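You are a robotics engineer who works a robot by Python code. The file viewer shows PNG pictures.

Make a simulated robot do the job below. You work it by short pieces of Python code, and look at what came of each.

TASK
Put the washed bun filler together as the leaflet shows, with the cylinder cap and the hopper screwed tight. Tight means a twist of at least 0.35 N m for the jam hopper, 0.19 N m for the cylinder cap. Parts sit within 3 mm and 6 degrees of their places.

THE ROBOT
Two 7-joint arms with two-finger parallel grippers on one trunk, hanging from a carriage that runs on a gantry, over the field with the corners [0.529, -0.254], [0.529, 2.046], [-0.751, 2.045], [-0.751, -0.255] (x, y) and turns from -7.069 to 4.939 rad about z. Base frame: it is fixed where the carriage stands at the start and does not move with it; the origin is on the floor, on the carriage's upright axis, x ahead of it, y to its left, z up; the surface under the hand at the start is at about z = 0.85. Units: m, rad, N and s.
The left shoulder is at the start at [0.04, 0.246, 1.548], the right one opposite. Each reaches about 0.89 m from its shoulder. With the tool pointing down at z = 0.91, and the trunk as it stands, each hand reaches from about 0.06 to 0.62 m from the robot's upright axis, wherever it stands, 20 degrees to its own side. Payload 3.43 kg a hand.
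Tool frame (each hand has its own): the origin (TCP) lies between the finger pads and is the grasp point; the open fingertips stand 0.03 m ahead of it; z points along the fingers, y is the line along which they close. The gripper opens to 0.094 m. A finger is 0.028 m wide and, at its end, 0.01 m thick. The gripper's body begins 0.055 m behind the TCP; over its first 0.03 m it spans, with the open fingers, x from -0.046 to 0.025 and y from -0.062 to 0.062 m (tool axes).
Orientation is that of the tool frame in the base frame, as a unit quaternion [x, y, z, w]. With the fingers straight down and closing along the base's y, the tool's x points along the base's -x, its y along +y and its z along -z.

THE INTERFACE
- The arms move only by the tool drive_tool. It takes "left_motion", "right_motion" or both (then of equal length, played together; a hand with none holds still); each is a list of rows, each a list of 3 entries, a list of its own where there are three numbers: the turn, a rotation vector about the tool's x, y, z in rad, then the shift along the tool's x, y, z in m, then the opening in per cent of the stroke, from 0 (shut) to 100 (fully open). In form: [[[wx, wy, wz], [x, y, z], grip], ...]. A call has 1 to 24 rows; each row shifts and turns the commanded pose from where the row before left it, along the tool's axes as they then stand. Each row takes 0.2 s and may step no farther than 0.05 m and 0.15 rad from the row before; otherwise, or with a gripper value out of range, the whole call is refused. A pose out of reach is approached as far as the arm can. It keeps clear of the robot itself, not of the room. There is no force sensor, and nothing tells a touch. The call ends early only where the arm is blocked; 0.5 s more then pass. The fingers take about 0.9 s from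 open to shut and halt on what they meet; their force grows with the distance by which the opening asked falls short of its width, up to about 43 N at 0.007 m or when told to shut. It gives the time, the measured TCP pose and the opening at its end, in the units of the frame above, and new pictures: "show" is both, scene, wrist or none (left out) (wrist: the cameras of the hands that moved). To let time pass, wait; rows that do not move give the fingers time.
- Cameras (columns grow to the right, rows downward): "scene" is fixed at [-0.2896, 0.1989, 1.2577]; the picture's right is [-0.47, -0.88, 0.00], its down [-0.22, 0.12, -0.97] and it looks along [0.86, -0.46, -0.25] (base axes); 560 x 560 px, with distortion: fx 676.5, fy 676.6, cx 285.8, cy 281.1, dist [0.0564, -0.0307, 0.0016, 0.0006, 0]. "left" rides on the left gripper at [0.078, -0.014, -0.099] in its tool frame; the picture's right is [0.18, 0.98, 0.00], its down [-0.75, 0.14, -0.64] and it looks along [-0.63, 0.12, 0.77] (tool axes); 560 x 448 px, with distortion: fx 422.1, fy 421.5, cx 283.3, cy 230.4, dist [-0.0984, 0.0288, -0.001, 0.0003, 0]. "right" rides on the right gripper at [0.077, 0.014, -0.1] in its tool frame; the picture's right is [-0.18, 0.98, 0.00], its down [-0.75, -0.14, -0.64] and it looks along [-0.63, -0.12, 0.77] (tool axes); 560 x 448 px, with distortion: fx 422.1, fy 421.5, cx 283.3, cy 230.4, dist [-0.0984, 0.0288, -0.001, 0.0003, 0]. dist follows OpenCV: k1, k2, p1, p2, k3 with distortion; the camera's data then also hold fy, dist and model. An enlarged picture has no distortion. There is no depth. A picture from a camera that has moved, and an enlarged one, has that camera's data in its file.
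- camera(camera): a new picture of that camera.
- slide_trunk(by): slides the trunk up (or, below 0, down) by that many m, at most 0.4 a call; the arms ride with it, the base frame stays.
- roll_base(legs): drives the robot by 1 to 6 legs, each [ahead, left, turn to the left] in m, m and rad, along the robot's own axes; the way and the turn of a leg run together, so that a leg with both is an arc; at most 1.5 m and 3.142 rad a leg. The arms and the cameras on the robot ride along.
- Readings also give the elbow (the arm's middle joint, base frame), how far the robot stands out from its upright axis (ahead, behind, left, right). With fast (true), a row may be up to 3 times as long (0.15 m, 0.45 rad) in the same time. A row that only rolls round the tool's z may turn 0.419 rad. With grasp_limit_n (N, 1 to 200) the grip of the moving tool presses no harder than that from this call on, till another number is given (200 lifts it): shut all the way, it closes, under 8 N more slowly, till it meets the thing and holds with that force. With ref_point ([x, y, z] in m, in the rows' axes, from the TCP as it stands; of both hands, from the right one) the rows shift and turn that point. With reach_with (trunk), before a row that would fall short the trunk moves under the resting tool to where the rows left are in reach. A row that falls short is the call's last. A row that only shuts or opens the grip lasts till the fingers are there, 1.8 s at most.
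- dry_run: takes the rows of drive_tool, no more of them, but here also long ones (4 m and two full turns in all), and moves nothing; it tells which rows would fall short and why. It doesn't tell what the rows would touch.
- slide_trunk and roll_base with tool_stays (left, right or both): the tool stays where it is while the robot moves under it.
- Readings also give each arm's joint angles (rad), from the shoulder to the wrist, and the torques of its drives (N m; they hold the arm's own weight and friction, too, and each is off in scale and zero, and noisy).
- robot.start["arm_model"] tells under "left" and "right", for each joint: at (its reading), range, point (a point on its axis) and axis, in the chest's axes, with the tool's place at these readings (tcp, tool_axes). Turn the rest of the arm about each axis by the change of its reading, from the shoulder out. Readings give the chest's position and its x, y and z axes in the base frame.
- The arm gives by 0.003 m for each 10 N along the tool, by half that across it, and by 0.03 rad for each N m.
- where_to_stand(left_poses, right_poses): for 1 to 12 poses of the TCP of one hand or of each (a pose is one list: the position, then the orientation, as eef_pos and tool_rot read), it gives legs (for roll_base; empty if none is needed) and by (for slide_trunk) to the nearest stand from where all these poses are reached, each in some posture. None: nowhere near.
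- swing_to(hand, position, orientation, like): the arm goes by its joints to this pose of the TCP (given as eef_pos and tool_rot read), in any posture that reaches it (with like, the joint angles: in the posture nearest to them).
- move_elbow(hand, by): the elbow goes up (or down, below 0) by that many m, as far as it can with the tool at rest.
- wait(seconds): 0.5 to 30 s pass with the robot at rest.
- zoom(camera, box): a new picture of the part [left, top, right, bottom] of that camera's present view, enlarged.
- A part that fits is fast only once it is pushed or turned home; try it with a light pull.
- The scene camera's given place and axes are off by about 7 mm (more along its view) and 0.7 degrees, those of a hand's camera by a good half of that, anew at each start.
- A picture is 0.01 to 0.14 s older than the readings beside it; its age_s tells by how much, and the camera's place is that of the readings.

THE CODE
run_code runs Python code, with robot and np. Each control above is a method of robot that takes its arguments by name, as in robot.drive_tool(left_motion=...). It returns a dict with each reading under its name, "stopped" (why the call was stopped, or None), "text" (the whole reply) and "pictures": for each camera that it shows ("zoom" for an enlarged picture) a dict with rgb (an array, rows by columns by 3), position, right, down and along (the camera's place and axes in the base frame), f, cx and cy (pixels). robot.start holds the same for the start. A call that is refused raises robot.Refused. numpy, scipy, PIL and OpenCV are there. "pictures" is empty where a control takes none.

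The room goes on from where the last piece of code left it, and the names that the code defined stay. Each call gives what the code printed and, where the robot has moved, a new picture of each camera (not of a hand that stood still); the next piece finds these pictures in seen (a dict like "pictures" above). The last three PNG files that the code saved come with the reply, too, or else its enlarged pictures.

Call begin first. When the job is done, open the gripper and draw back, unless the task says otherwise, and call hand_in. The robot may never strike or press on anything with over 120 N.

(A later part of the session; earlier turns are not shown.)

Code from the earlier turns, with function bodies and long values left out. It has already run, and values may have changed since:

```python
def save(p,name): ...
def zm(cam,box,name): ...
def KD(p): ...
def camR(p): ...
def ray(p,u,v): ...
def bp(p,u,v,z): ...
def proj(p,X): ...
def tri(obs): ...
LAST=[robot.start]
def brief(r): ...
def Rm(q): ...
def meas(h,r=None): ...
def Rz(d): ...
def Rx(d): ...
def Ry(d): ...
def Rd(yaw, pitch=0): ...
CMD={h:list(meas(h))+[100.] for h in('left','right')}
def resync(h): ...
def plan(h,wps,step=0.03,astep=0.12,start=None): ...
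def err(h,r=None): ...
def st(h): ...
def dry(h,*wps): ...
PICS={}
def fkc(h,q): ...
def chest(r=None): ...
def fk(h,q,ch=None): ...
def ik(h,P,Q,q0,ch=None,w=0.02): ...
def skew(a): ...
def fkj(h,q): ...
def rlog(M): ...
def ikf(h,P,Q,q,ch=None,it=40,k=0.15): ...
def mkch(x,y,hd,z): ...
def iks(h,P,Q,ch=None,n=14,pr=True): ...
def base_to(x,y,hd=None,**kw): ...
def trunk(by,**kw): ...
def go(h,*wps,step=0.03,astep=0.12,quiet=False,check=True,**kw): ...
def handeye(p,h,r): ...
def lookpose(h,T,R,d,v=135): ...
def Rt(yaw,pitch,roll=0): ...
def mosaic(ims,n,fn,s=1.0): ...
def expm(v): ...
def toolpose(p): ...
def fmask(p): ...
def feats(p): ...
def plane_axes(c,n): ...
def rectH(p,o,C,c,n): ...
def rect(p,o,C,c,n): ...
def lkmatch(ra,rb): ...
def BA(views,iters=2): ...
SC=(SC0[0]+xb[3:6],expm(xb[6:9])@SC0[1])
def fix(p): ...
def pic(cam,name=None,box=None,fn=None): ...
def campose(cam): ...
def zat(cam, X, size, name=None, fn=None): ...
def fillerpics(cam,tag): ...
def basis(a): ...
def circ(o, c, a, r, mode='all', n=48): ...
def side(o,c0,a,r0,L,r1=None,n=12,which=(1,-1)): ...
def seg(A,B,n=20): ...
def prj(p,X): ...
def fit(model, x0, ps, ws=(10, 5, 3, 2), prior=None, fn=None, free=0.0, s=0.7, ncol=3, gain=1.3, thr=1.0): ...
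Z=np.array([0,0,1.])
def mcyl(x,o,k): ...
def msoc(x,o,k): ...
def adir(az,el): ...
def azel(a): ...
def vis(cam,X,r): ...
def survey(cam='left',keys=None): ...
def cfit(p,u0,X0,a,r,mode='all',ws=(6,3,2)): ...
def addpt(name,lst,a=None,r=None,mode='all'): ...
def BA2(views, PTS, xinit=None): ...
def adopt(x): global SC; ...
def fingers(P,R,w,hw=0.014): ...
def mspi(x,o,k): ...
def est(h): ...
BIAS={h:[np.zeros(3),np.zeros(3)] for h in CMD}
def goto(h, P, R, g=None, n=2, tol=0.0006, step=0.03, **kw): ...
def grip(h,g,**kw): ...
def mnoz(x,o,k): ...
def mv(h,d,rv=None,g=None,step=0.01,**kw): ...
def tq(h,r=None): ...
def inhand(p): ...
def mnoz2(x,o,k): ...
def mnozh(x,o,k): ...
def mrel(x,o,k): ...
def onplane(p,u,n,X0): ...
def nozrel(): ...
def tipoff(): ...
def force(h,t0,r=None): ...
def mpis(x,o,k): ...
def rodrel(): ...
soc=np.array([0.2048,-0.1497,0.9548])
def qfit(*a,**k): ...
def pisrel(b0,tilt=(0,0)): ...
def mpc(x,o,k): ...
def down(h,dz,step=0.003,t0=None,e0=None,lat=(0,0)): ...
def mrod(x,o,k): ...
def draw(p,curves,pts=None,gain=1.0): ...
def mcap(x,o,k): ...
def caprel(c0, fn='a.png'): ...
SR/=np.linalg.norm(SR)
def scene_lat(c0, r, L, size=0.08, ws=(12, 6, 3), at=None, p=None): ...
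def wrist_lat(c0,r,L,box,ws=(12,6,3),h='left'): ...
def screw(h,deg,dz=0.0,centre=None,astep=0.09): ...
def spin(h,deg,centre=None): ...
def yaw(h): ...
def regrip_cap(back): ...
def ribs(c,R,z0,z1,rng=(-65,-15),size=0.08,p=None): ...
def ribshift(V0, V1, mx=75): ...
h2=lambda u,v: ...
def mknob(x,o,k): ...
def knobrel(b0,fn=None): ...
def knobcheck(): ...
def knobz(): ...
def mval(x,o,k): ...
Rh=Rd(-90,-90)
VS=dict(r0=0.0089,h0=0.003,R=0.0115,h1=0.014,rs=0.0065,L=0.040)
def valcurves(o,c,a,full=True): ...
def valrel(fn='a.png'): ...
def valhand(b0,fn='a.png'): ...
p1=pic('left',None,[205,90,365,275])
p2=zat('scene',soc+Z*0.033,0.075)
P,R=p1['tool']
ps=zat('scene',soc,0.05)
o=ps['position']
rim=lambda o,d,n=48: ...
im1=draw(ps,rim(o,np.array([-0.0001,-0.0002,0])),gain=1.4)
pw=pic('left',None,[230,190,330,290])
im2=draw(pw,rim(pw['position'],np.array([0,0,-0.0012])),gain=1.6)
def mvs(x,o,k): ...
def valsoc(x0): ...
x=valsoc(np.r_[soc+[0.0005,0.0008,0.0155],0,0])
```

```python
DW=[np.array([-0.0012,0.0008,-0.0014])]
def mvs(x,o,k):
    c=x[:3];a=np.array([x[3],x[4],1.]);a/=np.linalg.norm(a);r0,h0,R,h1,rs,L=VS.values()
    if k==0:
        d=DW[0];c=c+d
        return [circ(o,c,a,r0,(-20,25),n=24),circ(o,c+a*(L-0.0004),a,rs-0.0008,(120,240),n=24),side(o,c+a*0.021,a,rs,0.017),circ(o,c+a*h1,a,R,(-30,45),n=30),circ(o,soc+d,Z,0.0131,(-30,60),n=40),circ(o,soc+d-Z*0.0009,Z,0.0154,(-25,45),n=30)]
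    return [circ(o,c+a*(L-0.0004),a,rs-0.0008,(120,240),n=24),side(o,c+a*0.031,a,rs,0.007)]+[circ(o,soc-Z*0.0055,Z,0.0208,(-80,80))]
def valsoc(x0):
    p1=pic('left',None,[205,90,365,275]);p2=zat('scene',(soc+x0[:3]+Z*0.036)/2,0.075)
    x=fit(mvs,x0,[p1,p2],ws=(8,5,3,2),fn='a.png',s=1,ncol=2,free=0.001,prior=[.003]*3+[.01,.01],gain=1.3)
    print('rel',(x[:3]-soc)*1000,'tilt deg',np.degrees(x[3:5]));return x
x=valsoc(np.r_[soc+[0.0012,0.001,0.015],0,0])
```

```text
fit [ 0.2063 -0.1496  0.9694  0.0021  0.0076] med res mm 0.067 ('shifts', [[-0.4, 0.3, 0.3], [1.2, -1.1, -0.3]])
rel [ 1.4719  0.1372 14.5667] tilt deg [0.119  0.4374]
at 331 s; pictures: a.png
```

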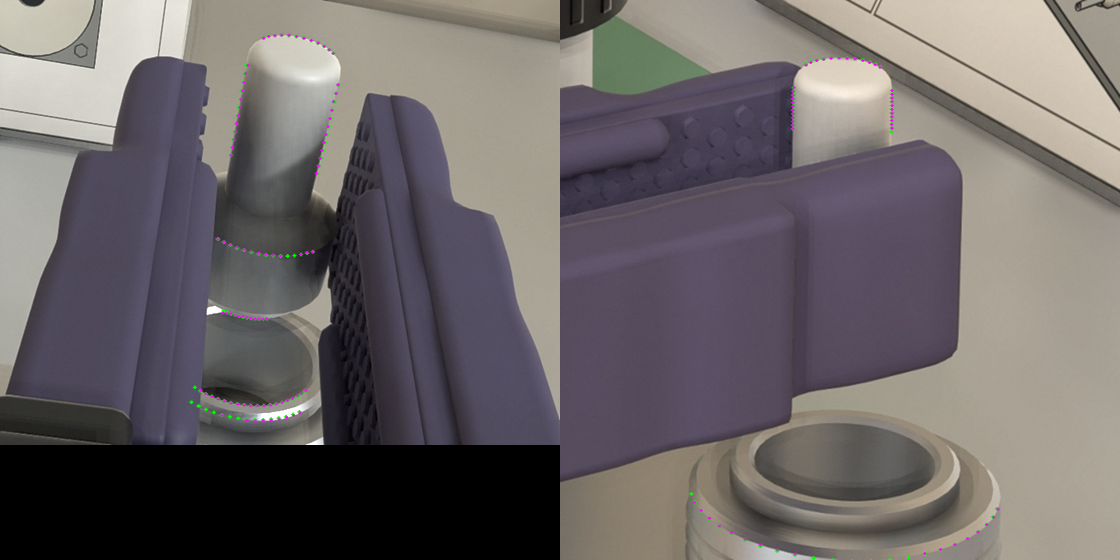

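```python
mv('left',[-0.0014,-0.0002,-0.012],step=0.003)
P,R=est('left');c=P+R@np.array([-0.0207,0.0001,0.0244]);print((c-soc)*1000)
DW[0]=np.zeros(3)
x=valsoc(np.r_[soc+[0.0,0.0,0.0027],0,0])
pic('left',None,[230,170,330,270],'b.png');print(tq('left'))
```

```text
t332.5 left cmd [ 0.2031 -0.1238  0.9778] err mm [ 0.3  0.3 -0.4] deg [ 0.05  0.23 -0.13] w 0.0222 q [ 0.28  0.29 -1.36  1.14  1.18 -0.12 -2.43] elb [0.39 0.25 1.15]
[-1.0076  1.3852  1.9065]
fit [ 0.2056 -0.1489  0.9565 -0.0013  0.0023] med res mm 0.037 ('shifts', [[-1.9, 0.2, 0.0], [0.0, -0.4, 0.5]])
rel [0.8451 0.7492 1.6663] tilt deg [-0.0747  0.1321]
[ 6.28 -0.5   2.76  6.07  1.79  0.88  0.03]
at 332 s; pictures: scene, left, a.png, b.png
```

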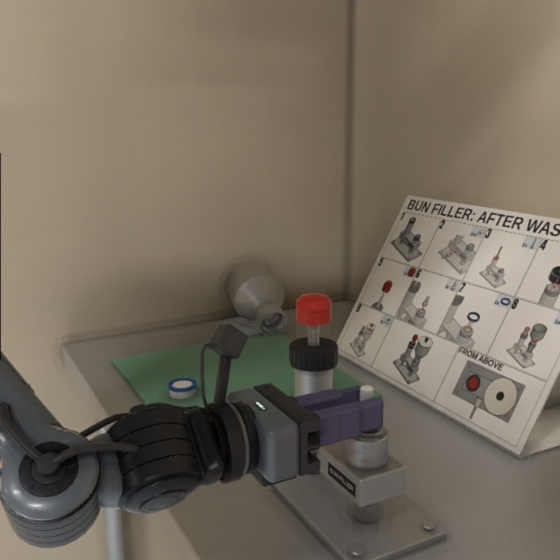

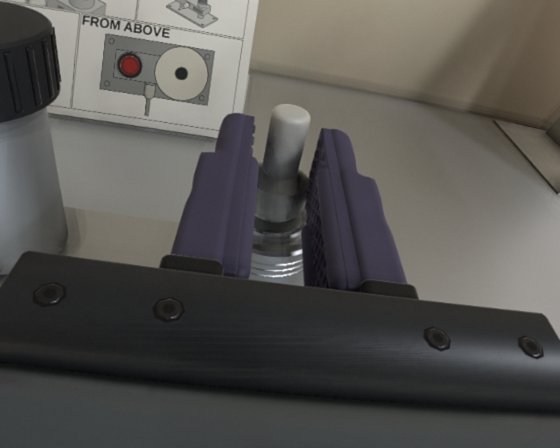

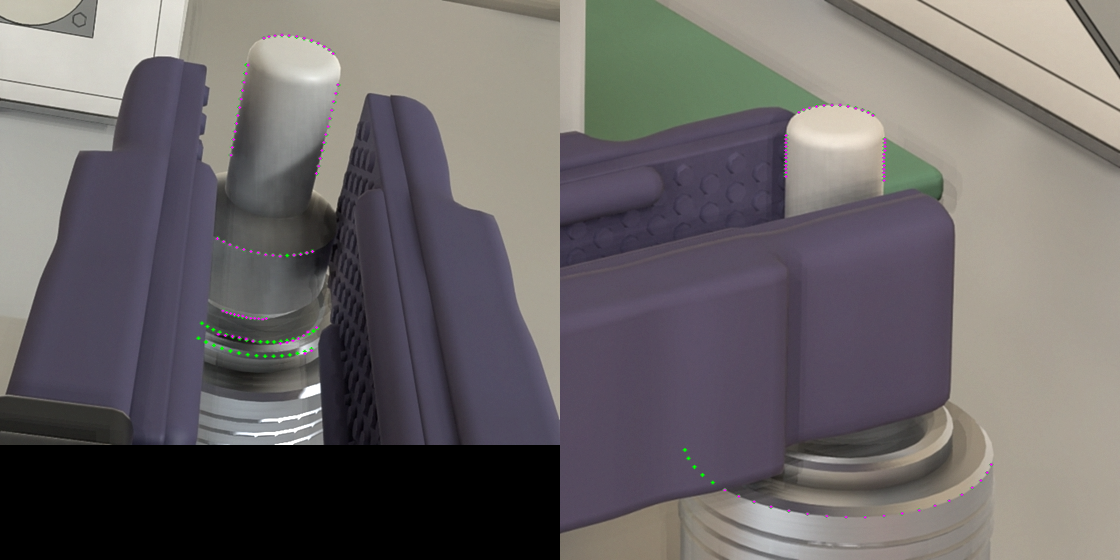

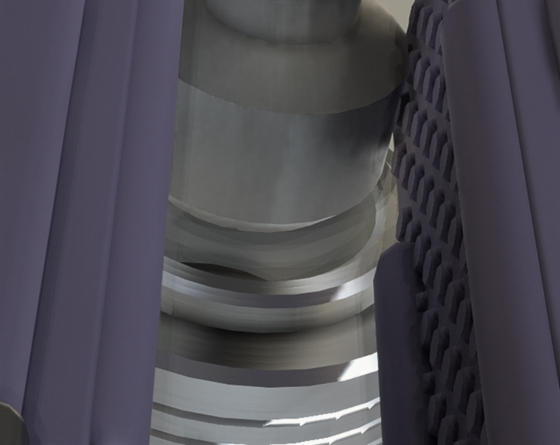

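```python
t0p=tq('left');e0=est('left')[0]-CMD['left'][0]
def stemtop():
    P,R=est('left');c=P+R@np.array([0.0193,0.0001,0.0244]);p=zat('scene',c,0.04)
    m=lambda x,o,k:[circ(o,np.r_[soc[:2],x[0]-0.0004]+SR*x[1],Z,0.0057,(120,240),n=24),side(o,np.r_[soc[:2],x[0]-0.009]+SR*x[1],Z,0.0065,0.007)]
    x=qfit(m,[c[2],0],[p],ws=(25,12,5,3),prior=[.003,.003]);print('    valve bottom rel. lip %.1f mm, lateral %.1f'%((x[0]-0.04-soc[2])*1000,x[1]*1000));return x
stemtop()
lag,F=down('left',0.003,0.0015,t0p,e0,lat=(-0.0004,-0.0004));stemtop()
lag,F=down('left',0.003,0.0015,t0p,e0);x=stemtop()
lag,F=down('left',min(0.003,x[0]-0.04-soc[2]+0.006),0.0015,t0p,e0);stemtop()
pic('left',None,[230,170,330,270],'b.png');zat('scene',soc+Z*0.015,0.07,fn='a.png');
```

```text
valve bottom rel. lip 2.4 mm, lateral -0.8
z 0.9734 xy [ 0.2037 -0.1246] lag [ 0.1 -0.3 -1. ] F [-0.  -1.3 -0.4] w 0.0222
    valve bottom rel. lip -0.9 mm, lateral 0.0
z 0.9711 xy [ 0.2039 -0.125 ] lag [ 0.3 -0.7 -0.3] F [-0.5 -2.4 -0.4] w 0.0222
    valve bottom rel. lip -3.7 mm, lateral 0.0
z 0.9688 xy [ 0.2043 -0.1252] lag [ 0.8 -0.8 -0.3] F [ 0.3 -1.3 -0.6] w 0.0222
    valve bottom rel. lip -5.8 mm, lateral 0.0
at 336 s; pictures: scene, left, b.png, a.png
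```

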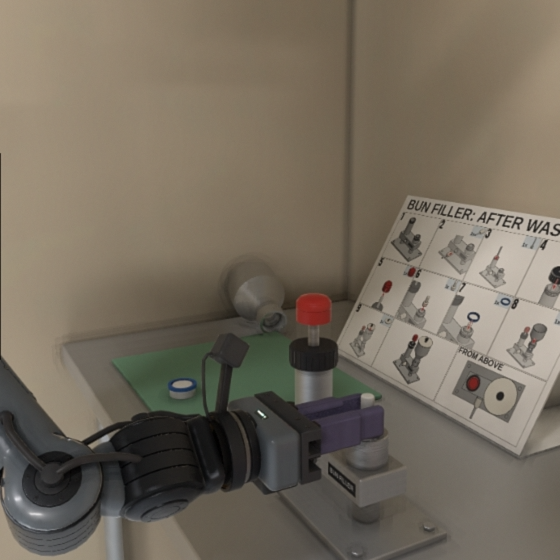

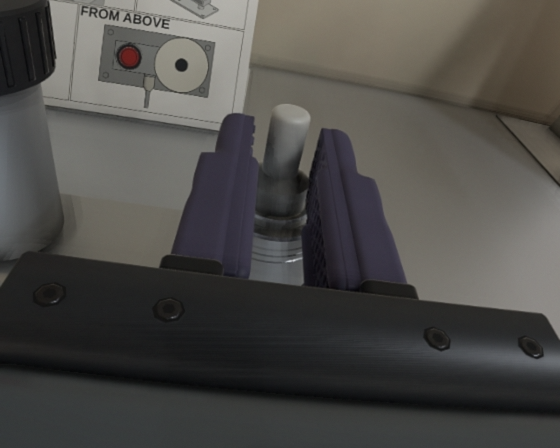

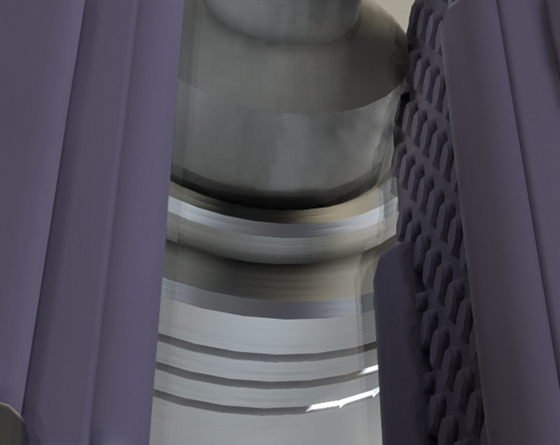

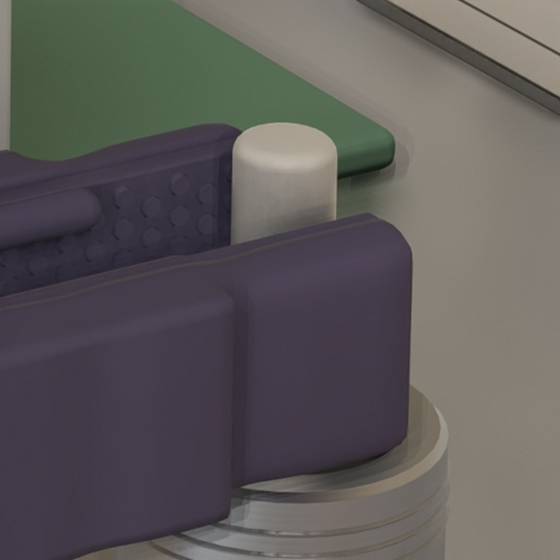

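```python
grip('left',29)
LAST[0]=robot.wait(seconds=0.5)
pic('left',None,[205,90,365,275],'b.png')
grip('left',40)
mv('left',[0,0,0.004],step=0.002,quiet=True)
mv('left',[0,0.045,0.01],step=0.008)
p2=zat('scene',soc+Z*0.005,0.07,fn='a.png');p1=zat('left',soc+Z*0.005,0.06,fn='c.png')
```

```text
grip 0.027 None
grip 0.0378 None
t340.0 left cmd [ 0.2027 -0.0792  0.9835] err mm [ 1.   0.7 -0.9] deg [-0.18 -0.22 -0.13] w 0.0378 q [ 0.22  0.34 -1.4   1.27  1.26 -0.11 -2.51] elb [0.41 0.28 1.15]
at 340 s; pictures: scene, left, b.png, a.png, c.png
```

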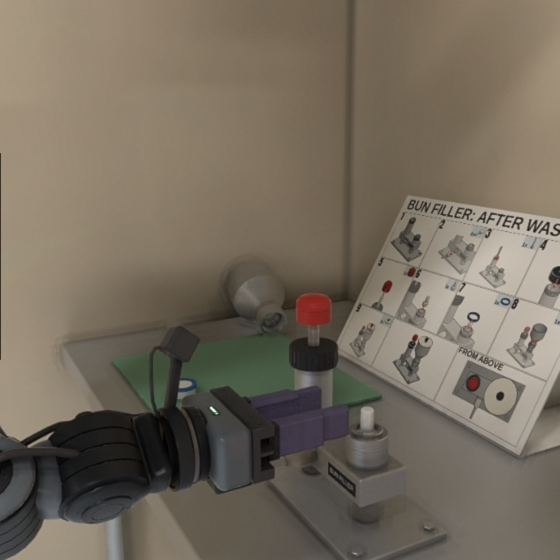

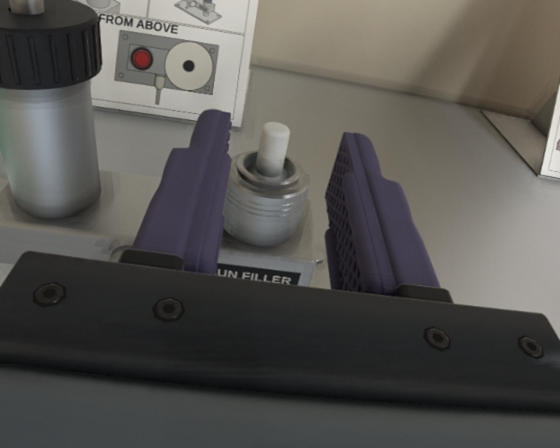

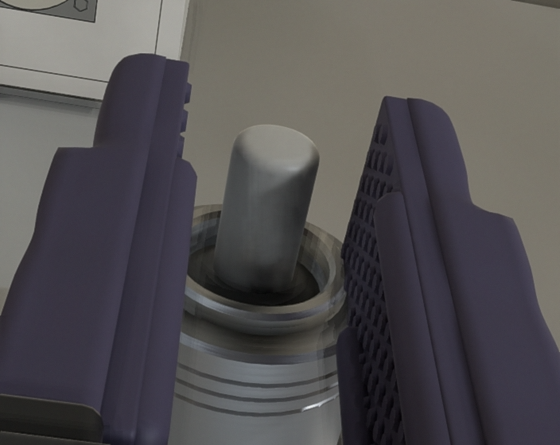

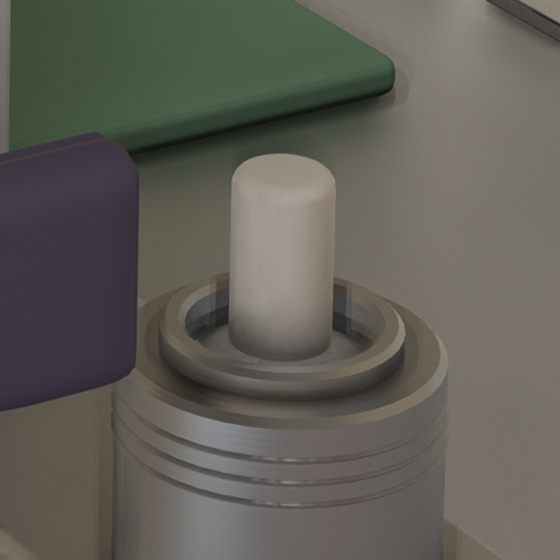

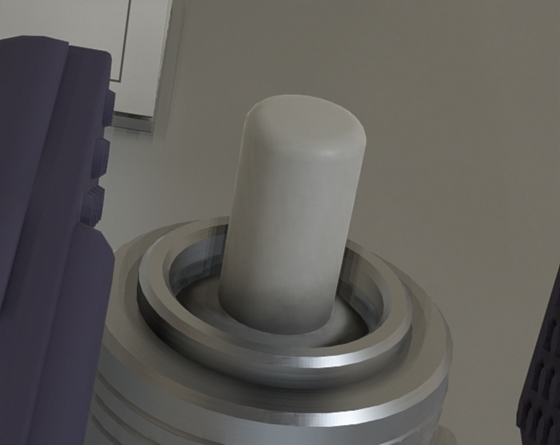

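```python
m=lambda x,o,k:[circ(o,x[:3]-Z*0.0004,Z,0.0057,(120,240),n=24),side(o,x[:3]-Z*0.016,Z,0.0065,0.014)]
x=fit(m,soc+Z*0.02,[p2],ws=(12,5,3),prior=[.0003,.003,.003]);print('valve bottom rel lip',(x-soc-Z*0.04)*1000)
ims=[]
for t in 'AB':
    p=PICS['soc'+t];d=qfit(lambda x,o,k:[circ(o,soc+x-Z*0.001,Z,0.012)],[0,0,0],[p],ws=(14,8,3),prior=[.001]*3)
    ims.append(draw(p,[circ(p['position'],soc+d-Z*0.020,Z,0.012,'back')],gain=1.6))
mosaic(ims,2,'b.png')
go('left',([0.205,-0.07,1.04],Rh))
trunk(0.08)
go('left',([0.23,-0.06,1.13],Rd(-90,-60)),([0.28,-0.07,1.15],Rd(-90,-25)),([0.28,-0.07,1.15],Rd(-45,-5)),([0.28,-0.07,1.15],Rd(60,0),70))
trunk(0.05)
base_to(0.27,0.38);base_to(0.27,0.29);BIAS['left']=[np.zeros(3),np.zeros(3)]
pic('scene');
```

```text
fit [ 0.2048 -0.1499  0.9748] med res mm 0.007 
valve bottom rel lip [  0.0085  -0.2002 -19.9697]
t340.8 left cmd [ 0.205 -0.07   1.04 ] err mm [ 1.6 -0.9 -1.7] deg [0.29 0.17 0.06] w 0.0378 q [ 0.22  0.45 -1.4   1.56  1.28 -0.19 -2.67] elb [0.45 0.28 1.16]
t 342.4 stopped None
left [ 0.2063 -0.0713  1.1178] [ 0.501 -0.5    0.499  0.5  ] w 0.0378 q [ 0.216  0.445 -1.393  1.559  1.274 -0.183 -2.669] elb [0.4483 0.2803 1.2428]
right [-0.3178 -0.0442  1.3158] [ 0.699  0.715  0.001 -0.001] w 0.0939 q [-0.539  2.33   0.171  2.009 -0.852  0.374  2.431] elb [-0.4045  0.1894  1.7382]
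base [0.0798, 0.3868, -1.554] out [0.493, 0.094, 0.438, 0.571] chest [0.0797, 0.3887, 1.5528]
left hand would fall short: row 10, 11 (row 10: the arm would meet the robot's body; short by 0.0 m and 0.122 rad; another posture of the arm reaches the last pose; with reach_with the robot looks for a place from which the rows are in reach)
Traceback (most recent call last):
  File "code84", line 11, in <module>
    go('left',([0.23,-0.06,1.13],Rd(-90,-60)),([0.28,-0.07,1.15],Rd(-90,-25)),([0.28,-0.07,1.15],Rd(-45,-5)),([0.28,-0.07,1.15],Rd(60,0),70))
    ~~^^^^^^^^^^^^^^^^^^^^^^^^^^^^^^^^^^^^^^^^^^^^^^^^^^^^^^^^^^^^^^^^^^^^^^^^^^^^^^^^^^^^^^^^^^^^^^^^^^^^^^^^^^^^^^^^^^^^^^^^^^^^^^^^^^^^^^^
  File "code9", line 19, in go
    print(d['text']); raise RuntimeError('dry run fails')
                      ^^^^^^^^^^^^^^^^^^^^^^^^^^^^^^^^^^^
RuntimeError: dry run fails
at 348 s; pictures: scene, right, left, b.png
```

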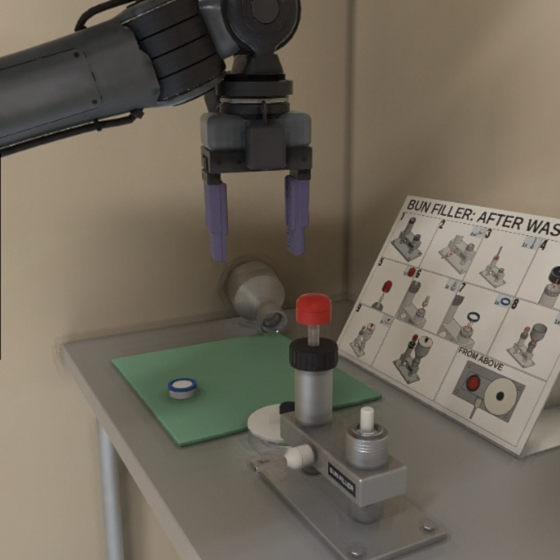

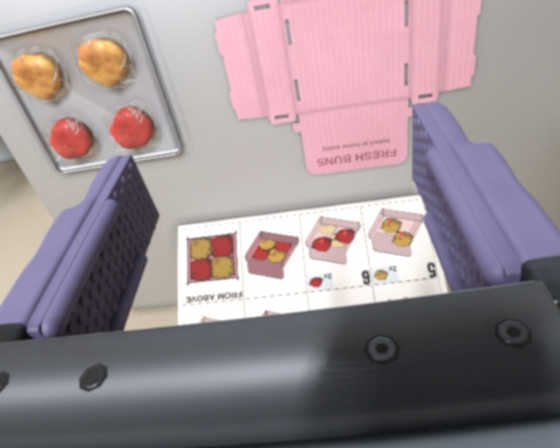

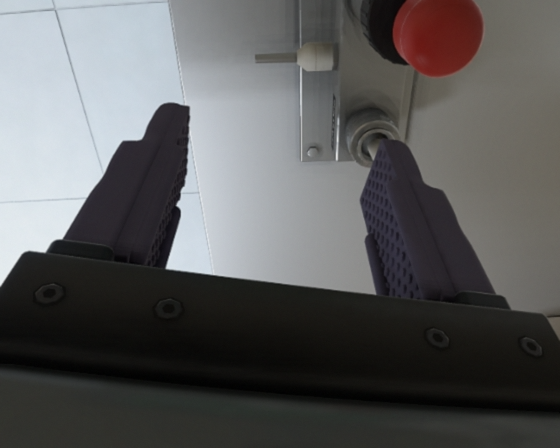

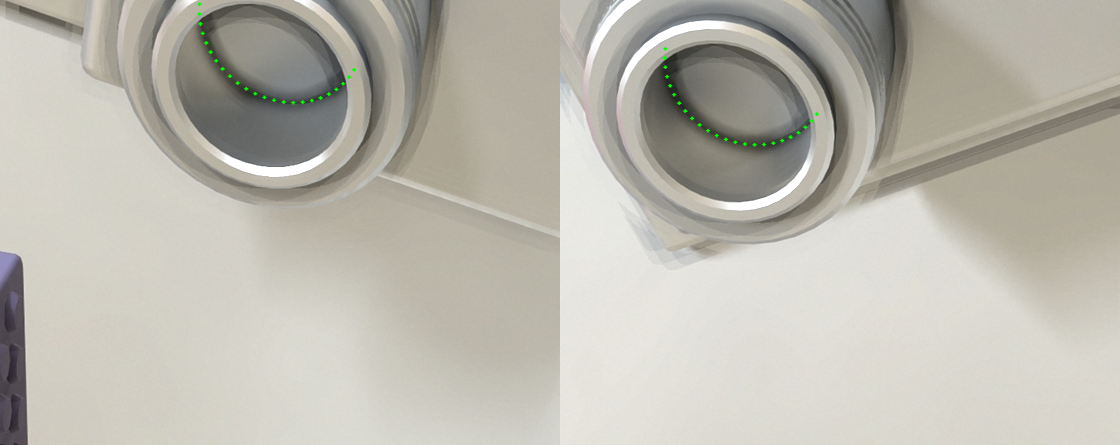

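```python
st('left');print(yaw('left'))
trunk(0.05)
base_to(0.27,0.38);base_to(0.27,0.29);BIAS['left']=[np.zeros(3),np.zeros(3)]
ring=np.array([0.5845,-0.0896,0.8752])
go('left',([0.56,-0.11,1.02],Rd(-20)),([ring[0],ring[1],0.98],Rd(60)))
goto('left',ring+Z*0.06,Rd(60),g=62,tol=0.0015,n=1,step=0.02)
p1=zat('left',ring-Z*0.003,0.065,fn='b.png');p2=zat('scene',ring-Z*0.003,0.06,fn='c.png')
def mring(x,o,k):
    c=x[:3];Ro,ri,Hh=x[3:6]
    if k==0: return [circ(o,c,Z,Ro,(100,260)),circ(o,c,Z,ri,(-60,60))]
    return [circ(o,c,Z,Ro,(100,260)),circ(o,c-Z*Hh,Z,Ro,(-80,80)),circ(o,c,Z,ri,(-60,60)),side(o,c-Z*Hh,Z,Ro,Hh,n=6),circ(o,c-Z*x[7],Z,x[6],(-75,75))]
xg=fit(mring,np.r_[ring,0.021,0.0165,0.006,0.019,0.016],[p1,p2],ws=(10,6,3,2),fn='a.png',s=1,ncol=2,free=0.0007,prior=[.003]*8,gain=1.4);print(p1['tool'][0])
```

```text
t347.5 left cmd [ 0.28 -0.07  1.15] err mm [-0.2  0.   0.8] deg [-0.23 -0.33  0.22] w 0.0658 q [ 0.15  0.04 -0.21  1.85  0.   -1.97 -1.61] elb [0.34 0.27 1.22]
-12.129865628182952
t 348.7 stopped None
left [ 0.2787 -0.0693  1.2002] [ 0.994 -0.107  0.033  0.013] w 0.0658 q [ 0.15   0.044 -0.213  1.847  0.016 -1.965 -1.614] elb [0.3377 0.2746 1.2709]
right [-0.3181 -0.043   1.3652] [ 0.699  0.715  0.001 -0.001] w 0.0939 q [-0.541  2.328  0.171  2.009 -0.852  0.372  2.431] elb [-0.4023  0.1871  1.7908]
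base [0.0798, 0.3868, -1.554] out [0.513, 0.094, 0.312, 0.571] chest [0.0799, 0.3875, 1.6035]
t 350.5 stopped None
left [ 0.4715 -0.0733  1.1995] [ 0.994 -0.106  0.033  0.013] w 0.0658 q [ 0.152  0.042 -0.213  1.848  0.016 -1.967 -1.614] elb [0.5302 0.2677 1.2735]
right [-0.1288 -0.049   1.3653] [ 0.698  0.716 -0.001 -0.001] w 0.0939 q [-0.539  2.328  0.171  2.009 -0.852  0.374  2.429] elb [-0.2146  0.1816  1.7912]
base [0.2683, 0.3824, -1.543] out [0.513, 0.094, 0.311, 0.571] chest [0.27, 0.3827, 1.6035]
t 351.8 stopped None
left [ 0.4722 -0.1677  1.2001] [ 0.994 -0.106  0.033  0.013] w 0.0658 q [ 0.152  0.042 -0.213  1.848  0.016 -1.967 -1.614] elb [0.529  0.1755 1.2747]
right [-0.1273 -0.1414  1.3654] [ 0.698  0.716 -0.001 -0.001] w 0.0939 q [-0.539  2.328  0.171  2.009 -0.852  0.374  2.429] elb [-0.2116  0.0921  1.7908]
base [0.2684, 0.2889, -1.547] out [0.513, 0.094, 0.311, 0.571] chest [0.2718, 0.2887, 1.6028]
t356.1 left cmd [ 0.5845 -0.0896  0.98  ] err mm [-2.2  0.4 -0.2] deg [ 0.06 -0.1   0.26] w 0.0658 q [-0.05 -0.1   0.16  1.46  0.51 -1.38 -1.22] elb [0.49 0.24 1.27]
t358.8 left at [ 0.5826 -0.0886  0.9344] off [-1.9  1.  -0.8] [-0.03  0.09  0.19] bias [-1.   0.8  1.4] w 0.0578 q [ 0.02 -0.15  0.27  1.28  0.44 -1.22 -1.24] elb [0.48 0.22 1.27]
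fit [ 0.5821 -0.0891  0.8746  0.0207  0.0163  0.0058  0.0182  0.0165] med res mm 0.043 ('shifts', [[-0.0, -1.6, -0.0], [0.0, 0.0, 2.7]])
[ 0.5826 -0.0886  0.9344]
at 359 s; pictures: scene, right, left, b.png, c.png, a.png
```

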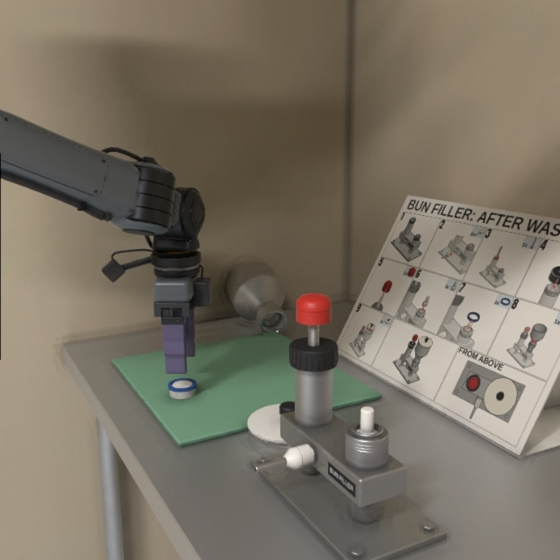

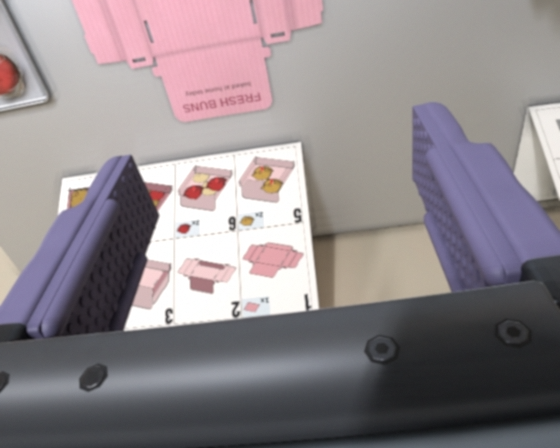

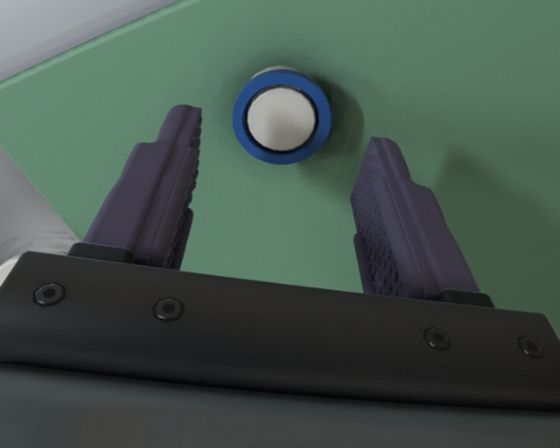

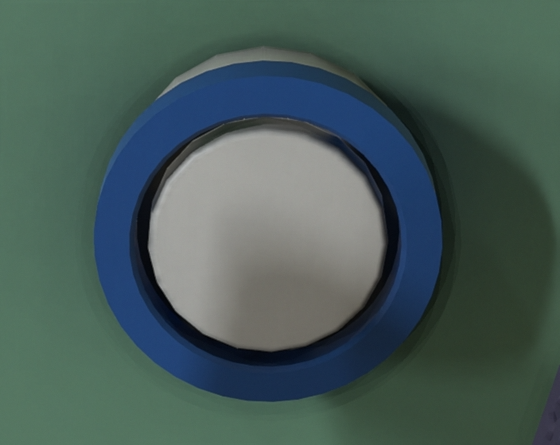

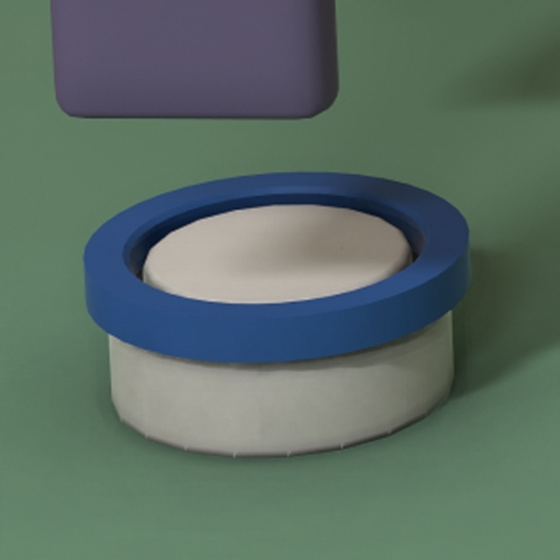

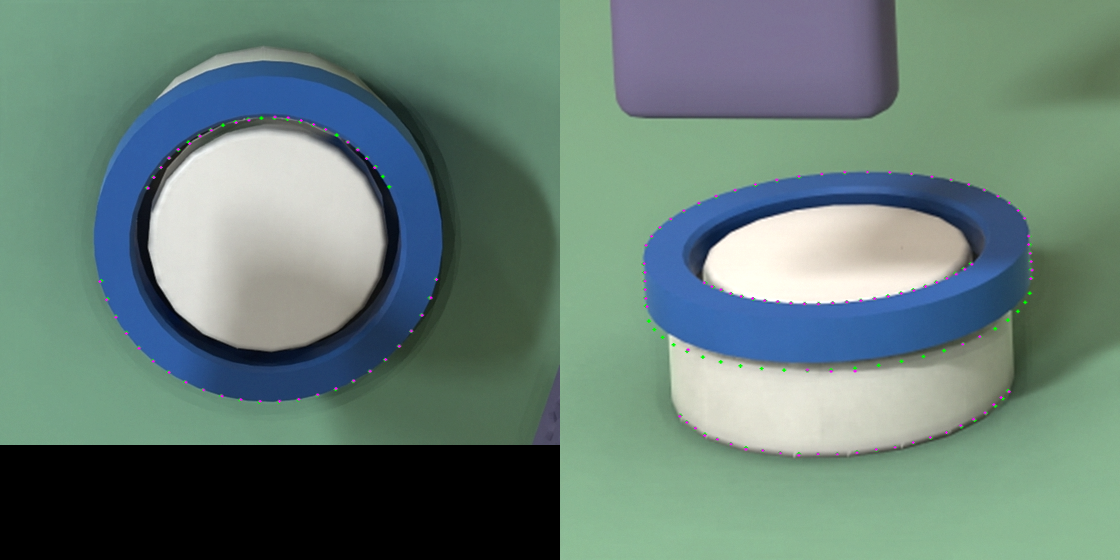

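```python
def ringrel(c0,fn='a.png',held=False):
    q=inhand(pic('left',None,[195,75,375,220]))
    m=lambda x,o,k:[circ(o,x[:3],-Z,0.0206,(125,235),n=40),circ(o,x[:3]+Z*0.0046,-Z,0.0207,(-50,50),n=40)]+([] if held else [circ(o,x[:3],-Z,0.0207,(90,125),n=16),circ(o,x[:3],-Z,0.0207,(235,270),n=16)])
    x=qfit(m,c0,[q],ws=(16,8,4,2),prior=[.003,.003,.0004],fn=fn,s=1,ncol=1,gain=1.5);print('ring top in tool',x*1000);return x
def tipz(h='left',w=None):
    # height of the near fingertip's lower edge, from the scene camera
    P,R=est(h);w=w or LAST[0][h+'_gripper_width'];sg=-np.sign(R[:,1]@(P-SC[0]));c=P+R@np.array([0,sg*(w/2+0.007),0.0297]);p=zat('scene',c,0.06)
    m=lambda x,o,k:[seg(c-R[:,0]*0.008+Z*x[0],c+R[:,0]*0.008+Z*x[0])]
    x=qfit(m,[0],[p],ws=(25,10,3),prior=[.003]);return c[2]+x[0],draw(p,m(x,0,0))
mv('left',[0.0,-0.002,-0.028],step=0.008)
P,R=est('left');x=ringrel(R.T@(np.r_[P[:2],0.8755]-P));print(P)
mv('left',Rd(60)@[x[0],x[1],x[2]-0.0257],step=0.002)
P,R=est('left');x=ringrel([0,0,P[2]-0.8755]);print(P)
zt,im=tipz();print('tip z',zt);save({'rgb':im},'b.png')
```

```text
t360.2 left cmd [ 0.5855 -0.0924  0.9058] err mm [-1.4  1.9  0.2] deg [0.13 0.13 0.41] w 0.0578 q [ 0.06 -0.15  0.32  1.14  0.39 -1.13 -1.22] elb [0.48 0.21 1.27]
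ring top in tool [ 0.1821 -0.0504 30.2096]
[ 0.5837 -0.0899  0.9057]
t361.0 left cmd [ 0.5856 -0.0922  0.9013] err mm [-1.7  1.6  1. ] deg [-0.03  0.17  0.41] w 0.0578 q [ 0.07 -0.15  0.33  1.13  0.38 -1.12 -1.21] elb [0.48 0.2  1.27]
ring top in tool [ 0.7183 -0.1173 26.7203]
[ 0.5834 -0.0908  0.9021]
tip z 0.8739790282839182
at 361 s; pictures: scene, left, a.png, b.png
```

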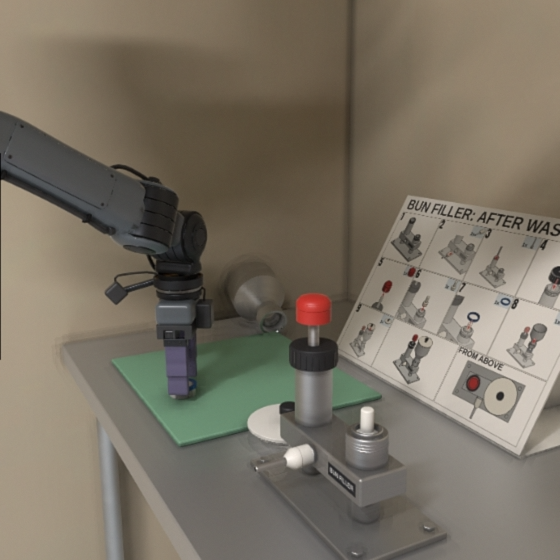

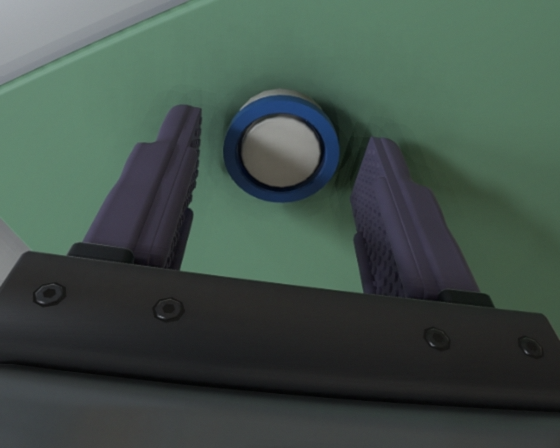

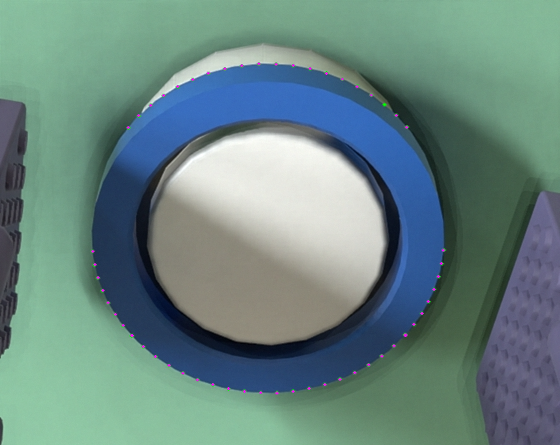

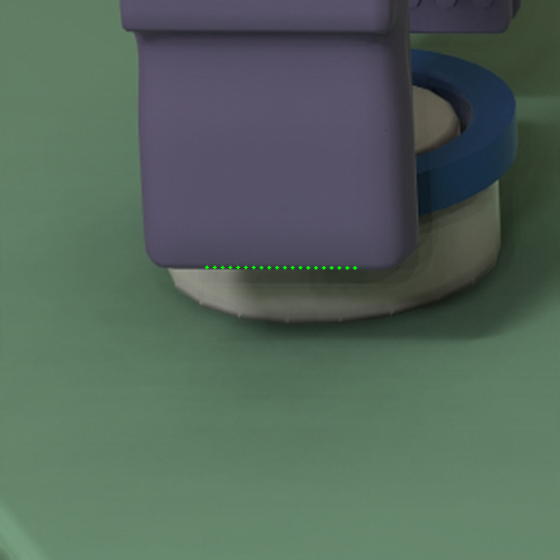

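```python
mv('left',Rd(60)@[0.0003,0,0.0015],step=0.002)
P,R=est('left');x=ringrel([0,0,0.0252]);zt,im=tipz();print(P,'tip z',zt)
grip('left',50);grip('left',0,grasp_limit_n=6);grip('left',0,grasp_limit_n=14)
x=ringrel(x,None,True)
mv('left',[0,0,0.008],step=0.002)
x=ringrel(x,None,True)
mv('left',[0,0,0.015],step=0.005)
rh=ringrel(x,'a.png',True)
zat('scene',ring+Z*0.008,0.08,fn='b.png');
```

```text
t361.5 left cmd [ 0.5857 -0.0919  0.8998] err mm [-2.2  1.9  1.2] deg [0.13 0.13 0.41] w 0.0578 q [ 0.07 -0.15  0.33  1.12  0.38 -1.11 -1.21] elb [0.48 0.2  1.27]
ring top in tool [-0.4915 -0.0682 24.6694]
[ 0.5835 -0.0896  0.9003] tip z 0.8720661982653127
grip 0.0469 None
grip 0.0411 None
grip 0.0408 None
ring top in tool [-0.3033  0.1736 24.5701]
t365.4 left cmd [ 0.5857 -0.0919  0.9078] err mm [-2.2  0.8  1.5] deg [-0.03  0.17  0.41] w 0.0408 q [ 0.06 -0.15  0.32  1.16  0.39 -1.14 -1.22] elb [0.48 0.21 1.27]
ring top in tool [-0.2909  0.1555 24.5687]
t366.5 left cmd [ 0.5857 -0.0919  0.9228] err mm [-3.   1.5 -0.8] deg [-0.03  0.17  0.41] w 0.0408 q [ 0.04 -0.15  0.29  1.23  0.42 -1.19 -1.22] elb [0.48 0.21 1.27]
ring top in tool [-0.3245  0.1605 24.6197]
at 366 s; pictures: scene, left, a.png, b.png
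```

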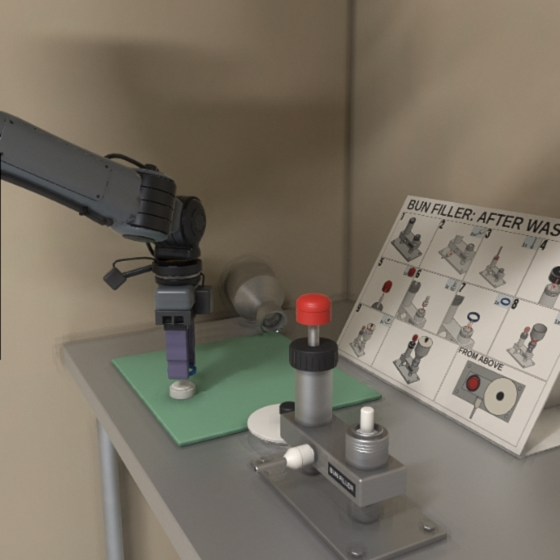

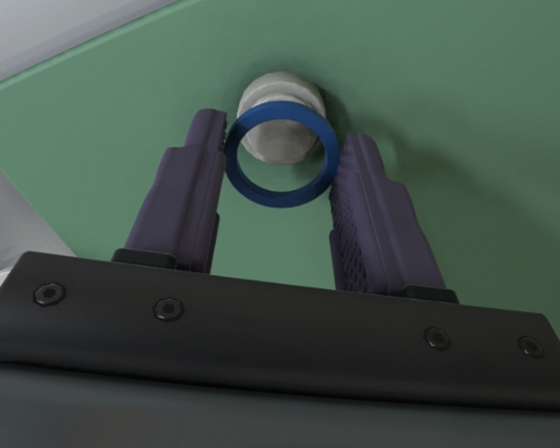

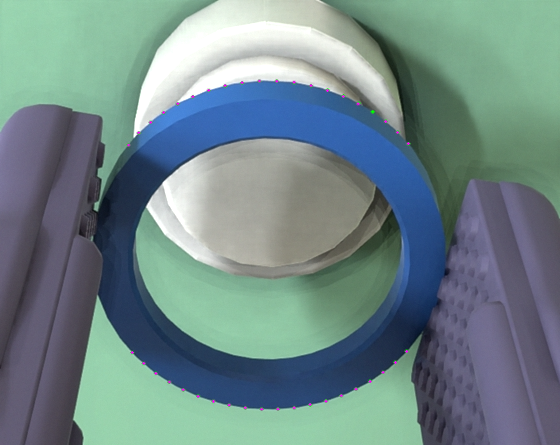

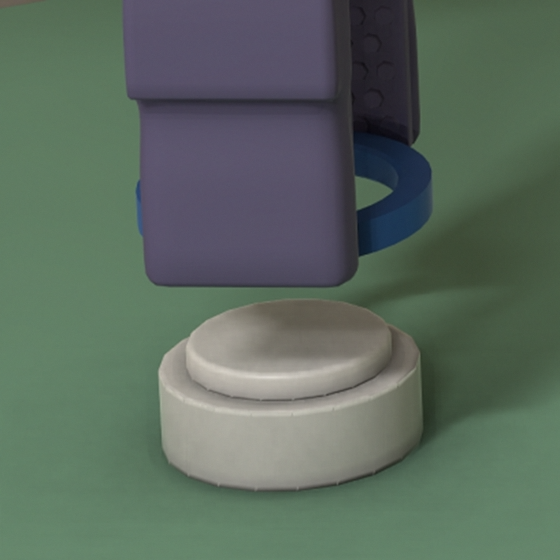

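```python
go('left',([0.56,-0.06,1.0],Rd(60)),([0.40,-0.02,1.035],Rd(60)))
base_to(0.14,0.30);BIAS['left']=[np.zeros(3),np.zeros(3)]
go('left',([0.195,-0.03,1.035],Rd(62)),([0.203,-0.1497,1.03],Rd(62)))
goto('left',soc+Z*(0.0296+0.028),Rd(62),tol=0.001,n=1,step=0.007)
rh=ringrel(rh,None,True)
p1=pic('left',None,[195,50,375,220],'a.png');p2=zat('scene',soc+Z*0.015,0.08,fn='b.png')
```

```text
t368.8 left cmd [ 0.4   -0.02   1.035] err mm [-1.3  1.9  0. ] deg [0.1  0.06 0.26] w 0.0408 q [-0.17  0.09 -0.61  1.74  0.96 -1.54 -0.89] elb [0.53 0.29 1.26]
t 370.4 stopped None
left [ 0.2709 -0.0062  1.0365] [ 0.865  0.502 -0.001  0.   ] w 0.0408 q [-0.168  0.086 -0.611  1.74   0.962 -1.539 -0.892] elb [0.4021 0.3003 1.2653]
right [-0.2557 -0.1289  1.3666] [ 0.698  0.716 -0.001 -0.001] w 0.0939 q [-0.539  2.328  0.171  2.009 -0.853  0.374  2.429] elb [-0.3416  0.1049  1.7915]
base [0.1402, 0.3027, -1.546] out [0.477, 0.094, 0.325, 0.571] chest [0.143, 0.3024, 1.6029]
t373.2 left cmd [ 0.203  -0.1497  1.03  ] err mm [-0.3 -1.8 -1.7] deg [ 0.47 -0.12  0.1 ] w 0.0408 q [ 0.19 -0.13 -0.46  1.26  0.34 -1.48 -0.38] elb [0.33 0.18 1.28]
t374.9 left at [ 0.2044 -0.1481  1.0117] off [-0.4  1.6 -0.7] [-0.18  0.24  0.02] bias [-0.8 -1.1  0. ] w 0.0408 q [ 0.18 -0.14 -0.44  1.22  0.32 -1.43 -0.38] elb [0.33 0.18 1.28]
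ring top in tool [-0.3259  0.1397 24.5882]
at 375 s; pictures: scene, right, left, a.png, b.png
```

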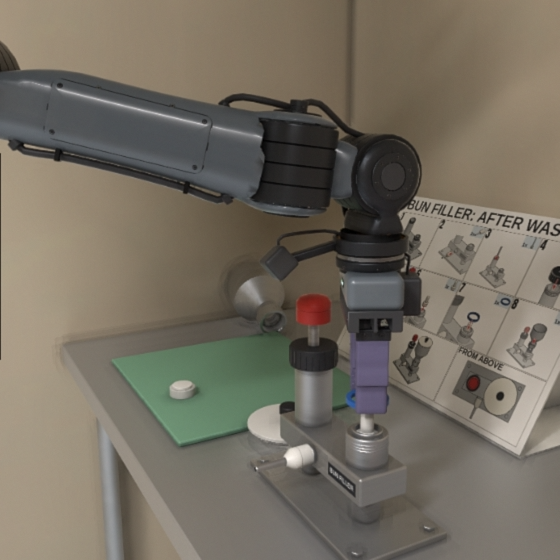

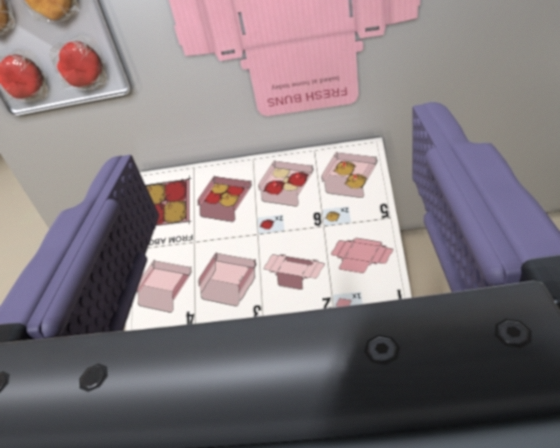

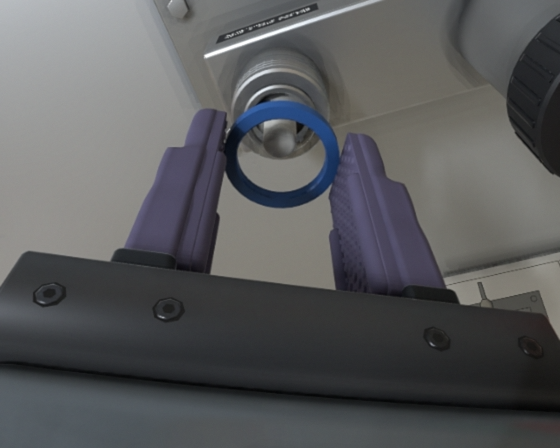

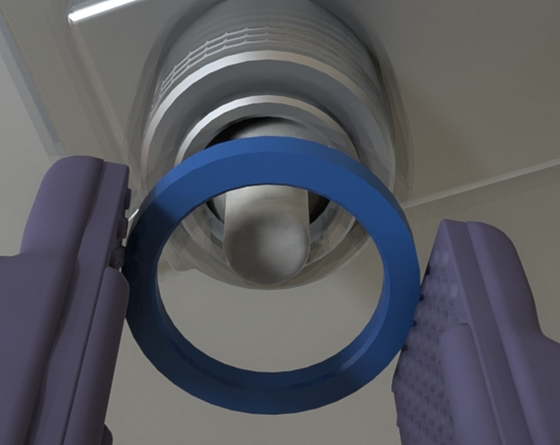

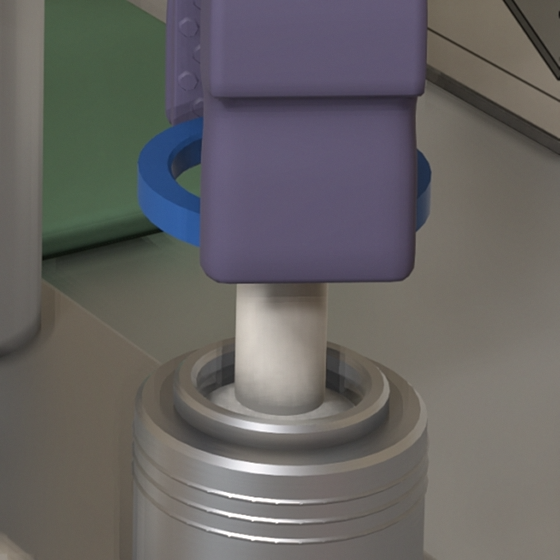

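```python
mv('left',[-0.0004,0.0002,-0.0245],step=0.004)
def ringcheck():
    P,R=est('left');c=P+R@rh
    p2=zat('scene',soc,0.06);o=p2['position'];d=soc-o;u=np.cross(d,Z);u/=np.linalg.norm(u)
    m2=lambda x,o,k:[side(o,np.r_[soc[:2],x[1]-0.005]+u*x[0],Z,0.0207,0.005,n=8),circ(o,np.r_[soc[:2],x[1]]+u*x[0],Z,0.0206,(95,130),n=16),circ(o,np.r_[soc[:2],x[1]-0.005]+u*x[0],Z,0.0206,(275,310),n=16),circ(o,np.r_[soc[:2],x[1]-0.005]+u*x[0],Z,0.0206,(50,85),n=16),circ(o,np.r_[soc[:2],x[1]]+u*x[0],Z,0.0206,(230,265),n=16)]
    x2=qfit(m2,[0,c[2]],[p2],ws=(20,10,4,2),prior=[.003,.003])
    p1=pic('left',None,[205,70,365,215])
    m1=lambda x,o,k:[circ(o,np.r_[x[:2],soc[2]+0.0196],Z,0.0057,(100,260),n=30),side(o,np.r_[x[:2],soc[2]+0.003],Z,0.0065,0.015),circ(o,np.r_[x[:2],soc[2]-0.0042],Z,0.0198,(-45,45),n=30)]
    x1=qfit(m1,soc[:2],[p1],ws=(14,8,4,2),prior=[.003,.003]);w=R.T@(np.r_[x1,soc[2]]-c)
    print('scene: ring lateral %.2f, bottom over lip %.1f;'%(x2[0]*1000,(x2[1]-0.005-soc[2])*1000),u,'wrist: socket from ring (tool)',w*1000)
    mosaic([draw(p1,m1(x1,p1['position'],0),gain=1.4),draw(p2,m2(x2,o,0),gain=1.4)],2,'a.png');return x2,w,u
x2,w,u=ringcheck()
```

```text
t376.5 left cmd [ 0.2052 -0.1484  0.9879] err mm [-1.5 -0.8 -0.2] deg [0.01 0.27 0.04] w 0.0408 q [ 0.2  -0.16 -0.4   1.12  0.3  -1.35 -0.38] elb [0.32 0.17 1.28]
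scene: ring lateral -0.14, bottom over lip 2.4; [-0.5738 -0.819   0.    ] wrist: socket from ring (tool) [-0.578   0.0441  7.4336]
at 377 s; pictures: scene, left, a.png
```

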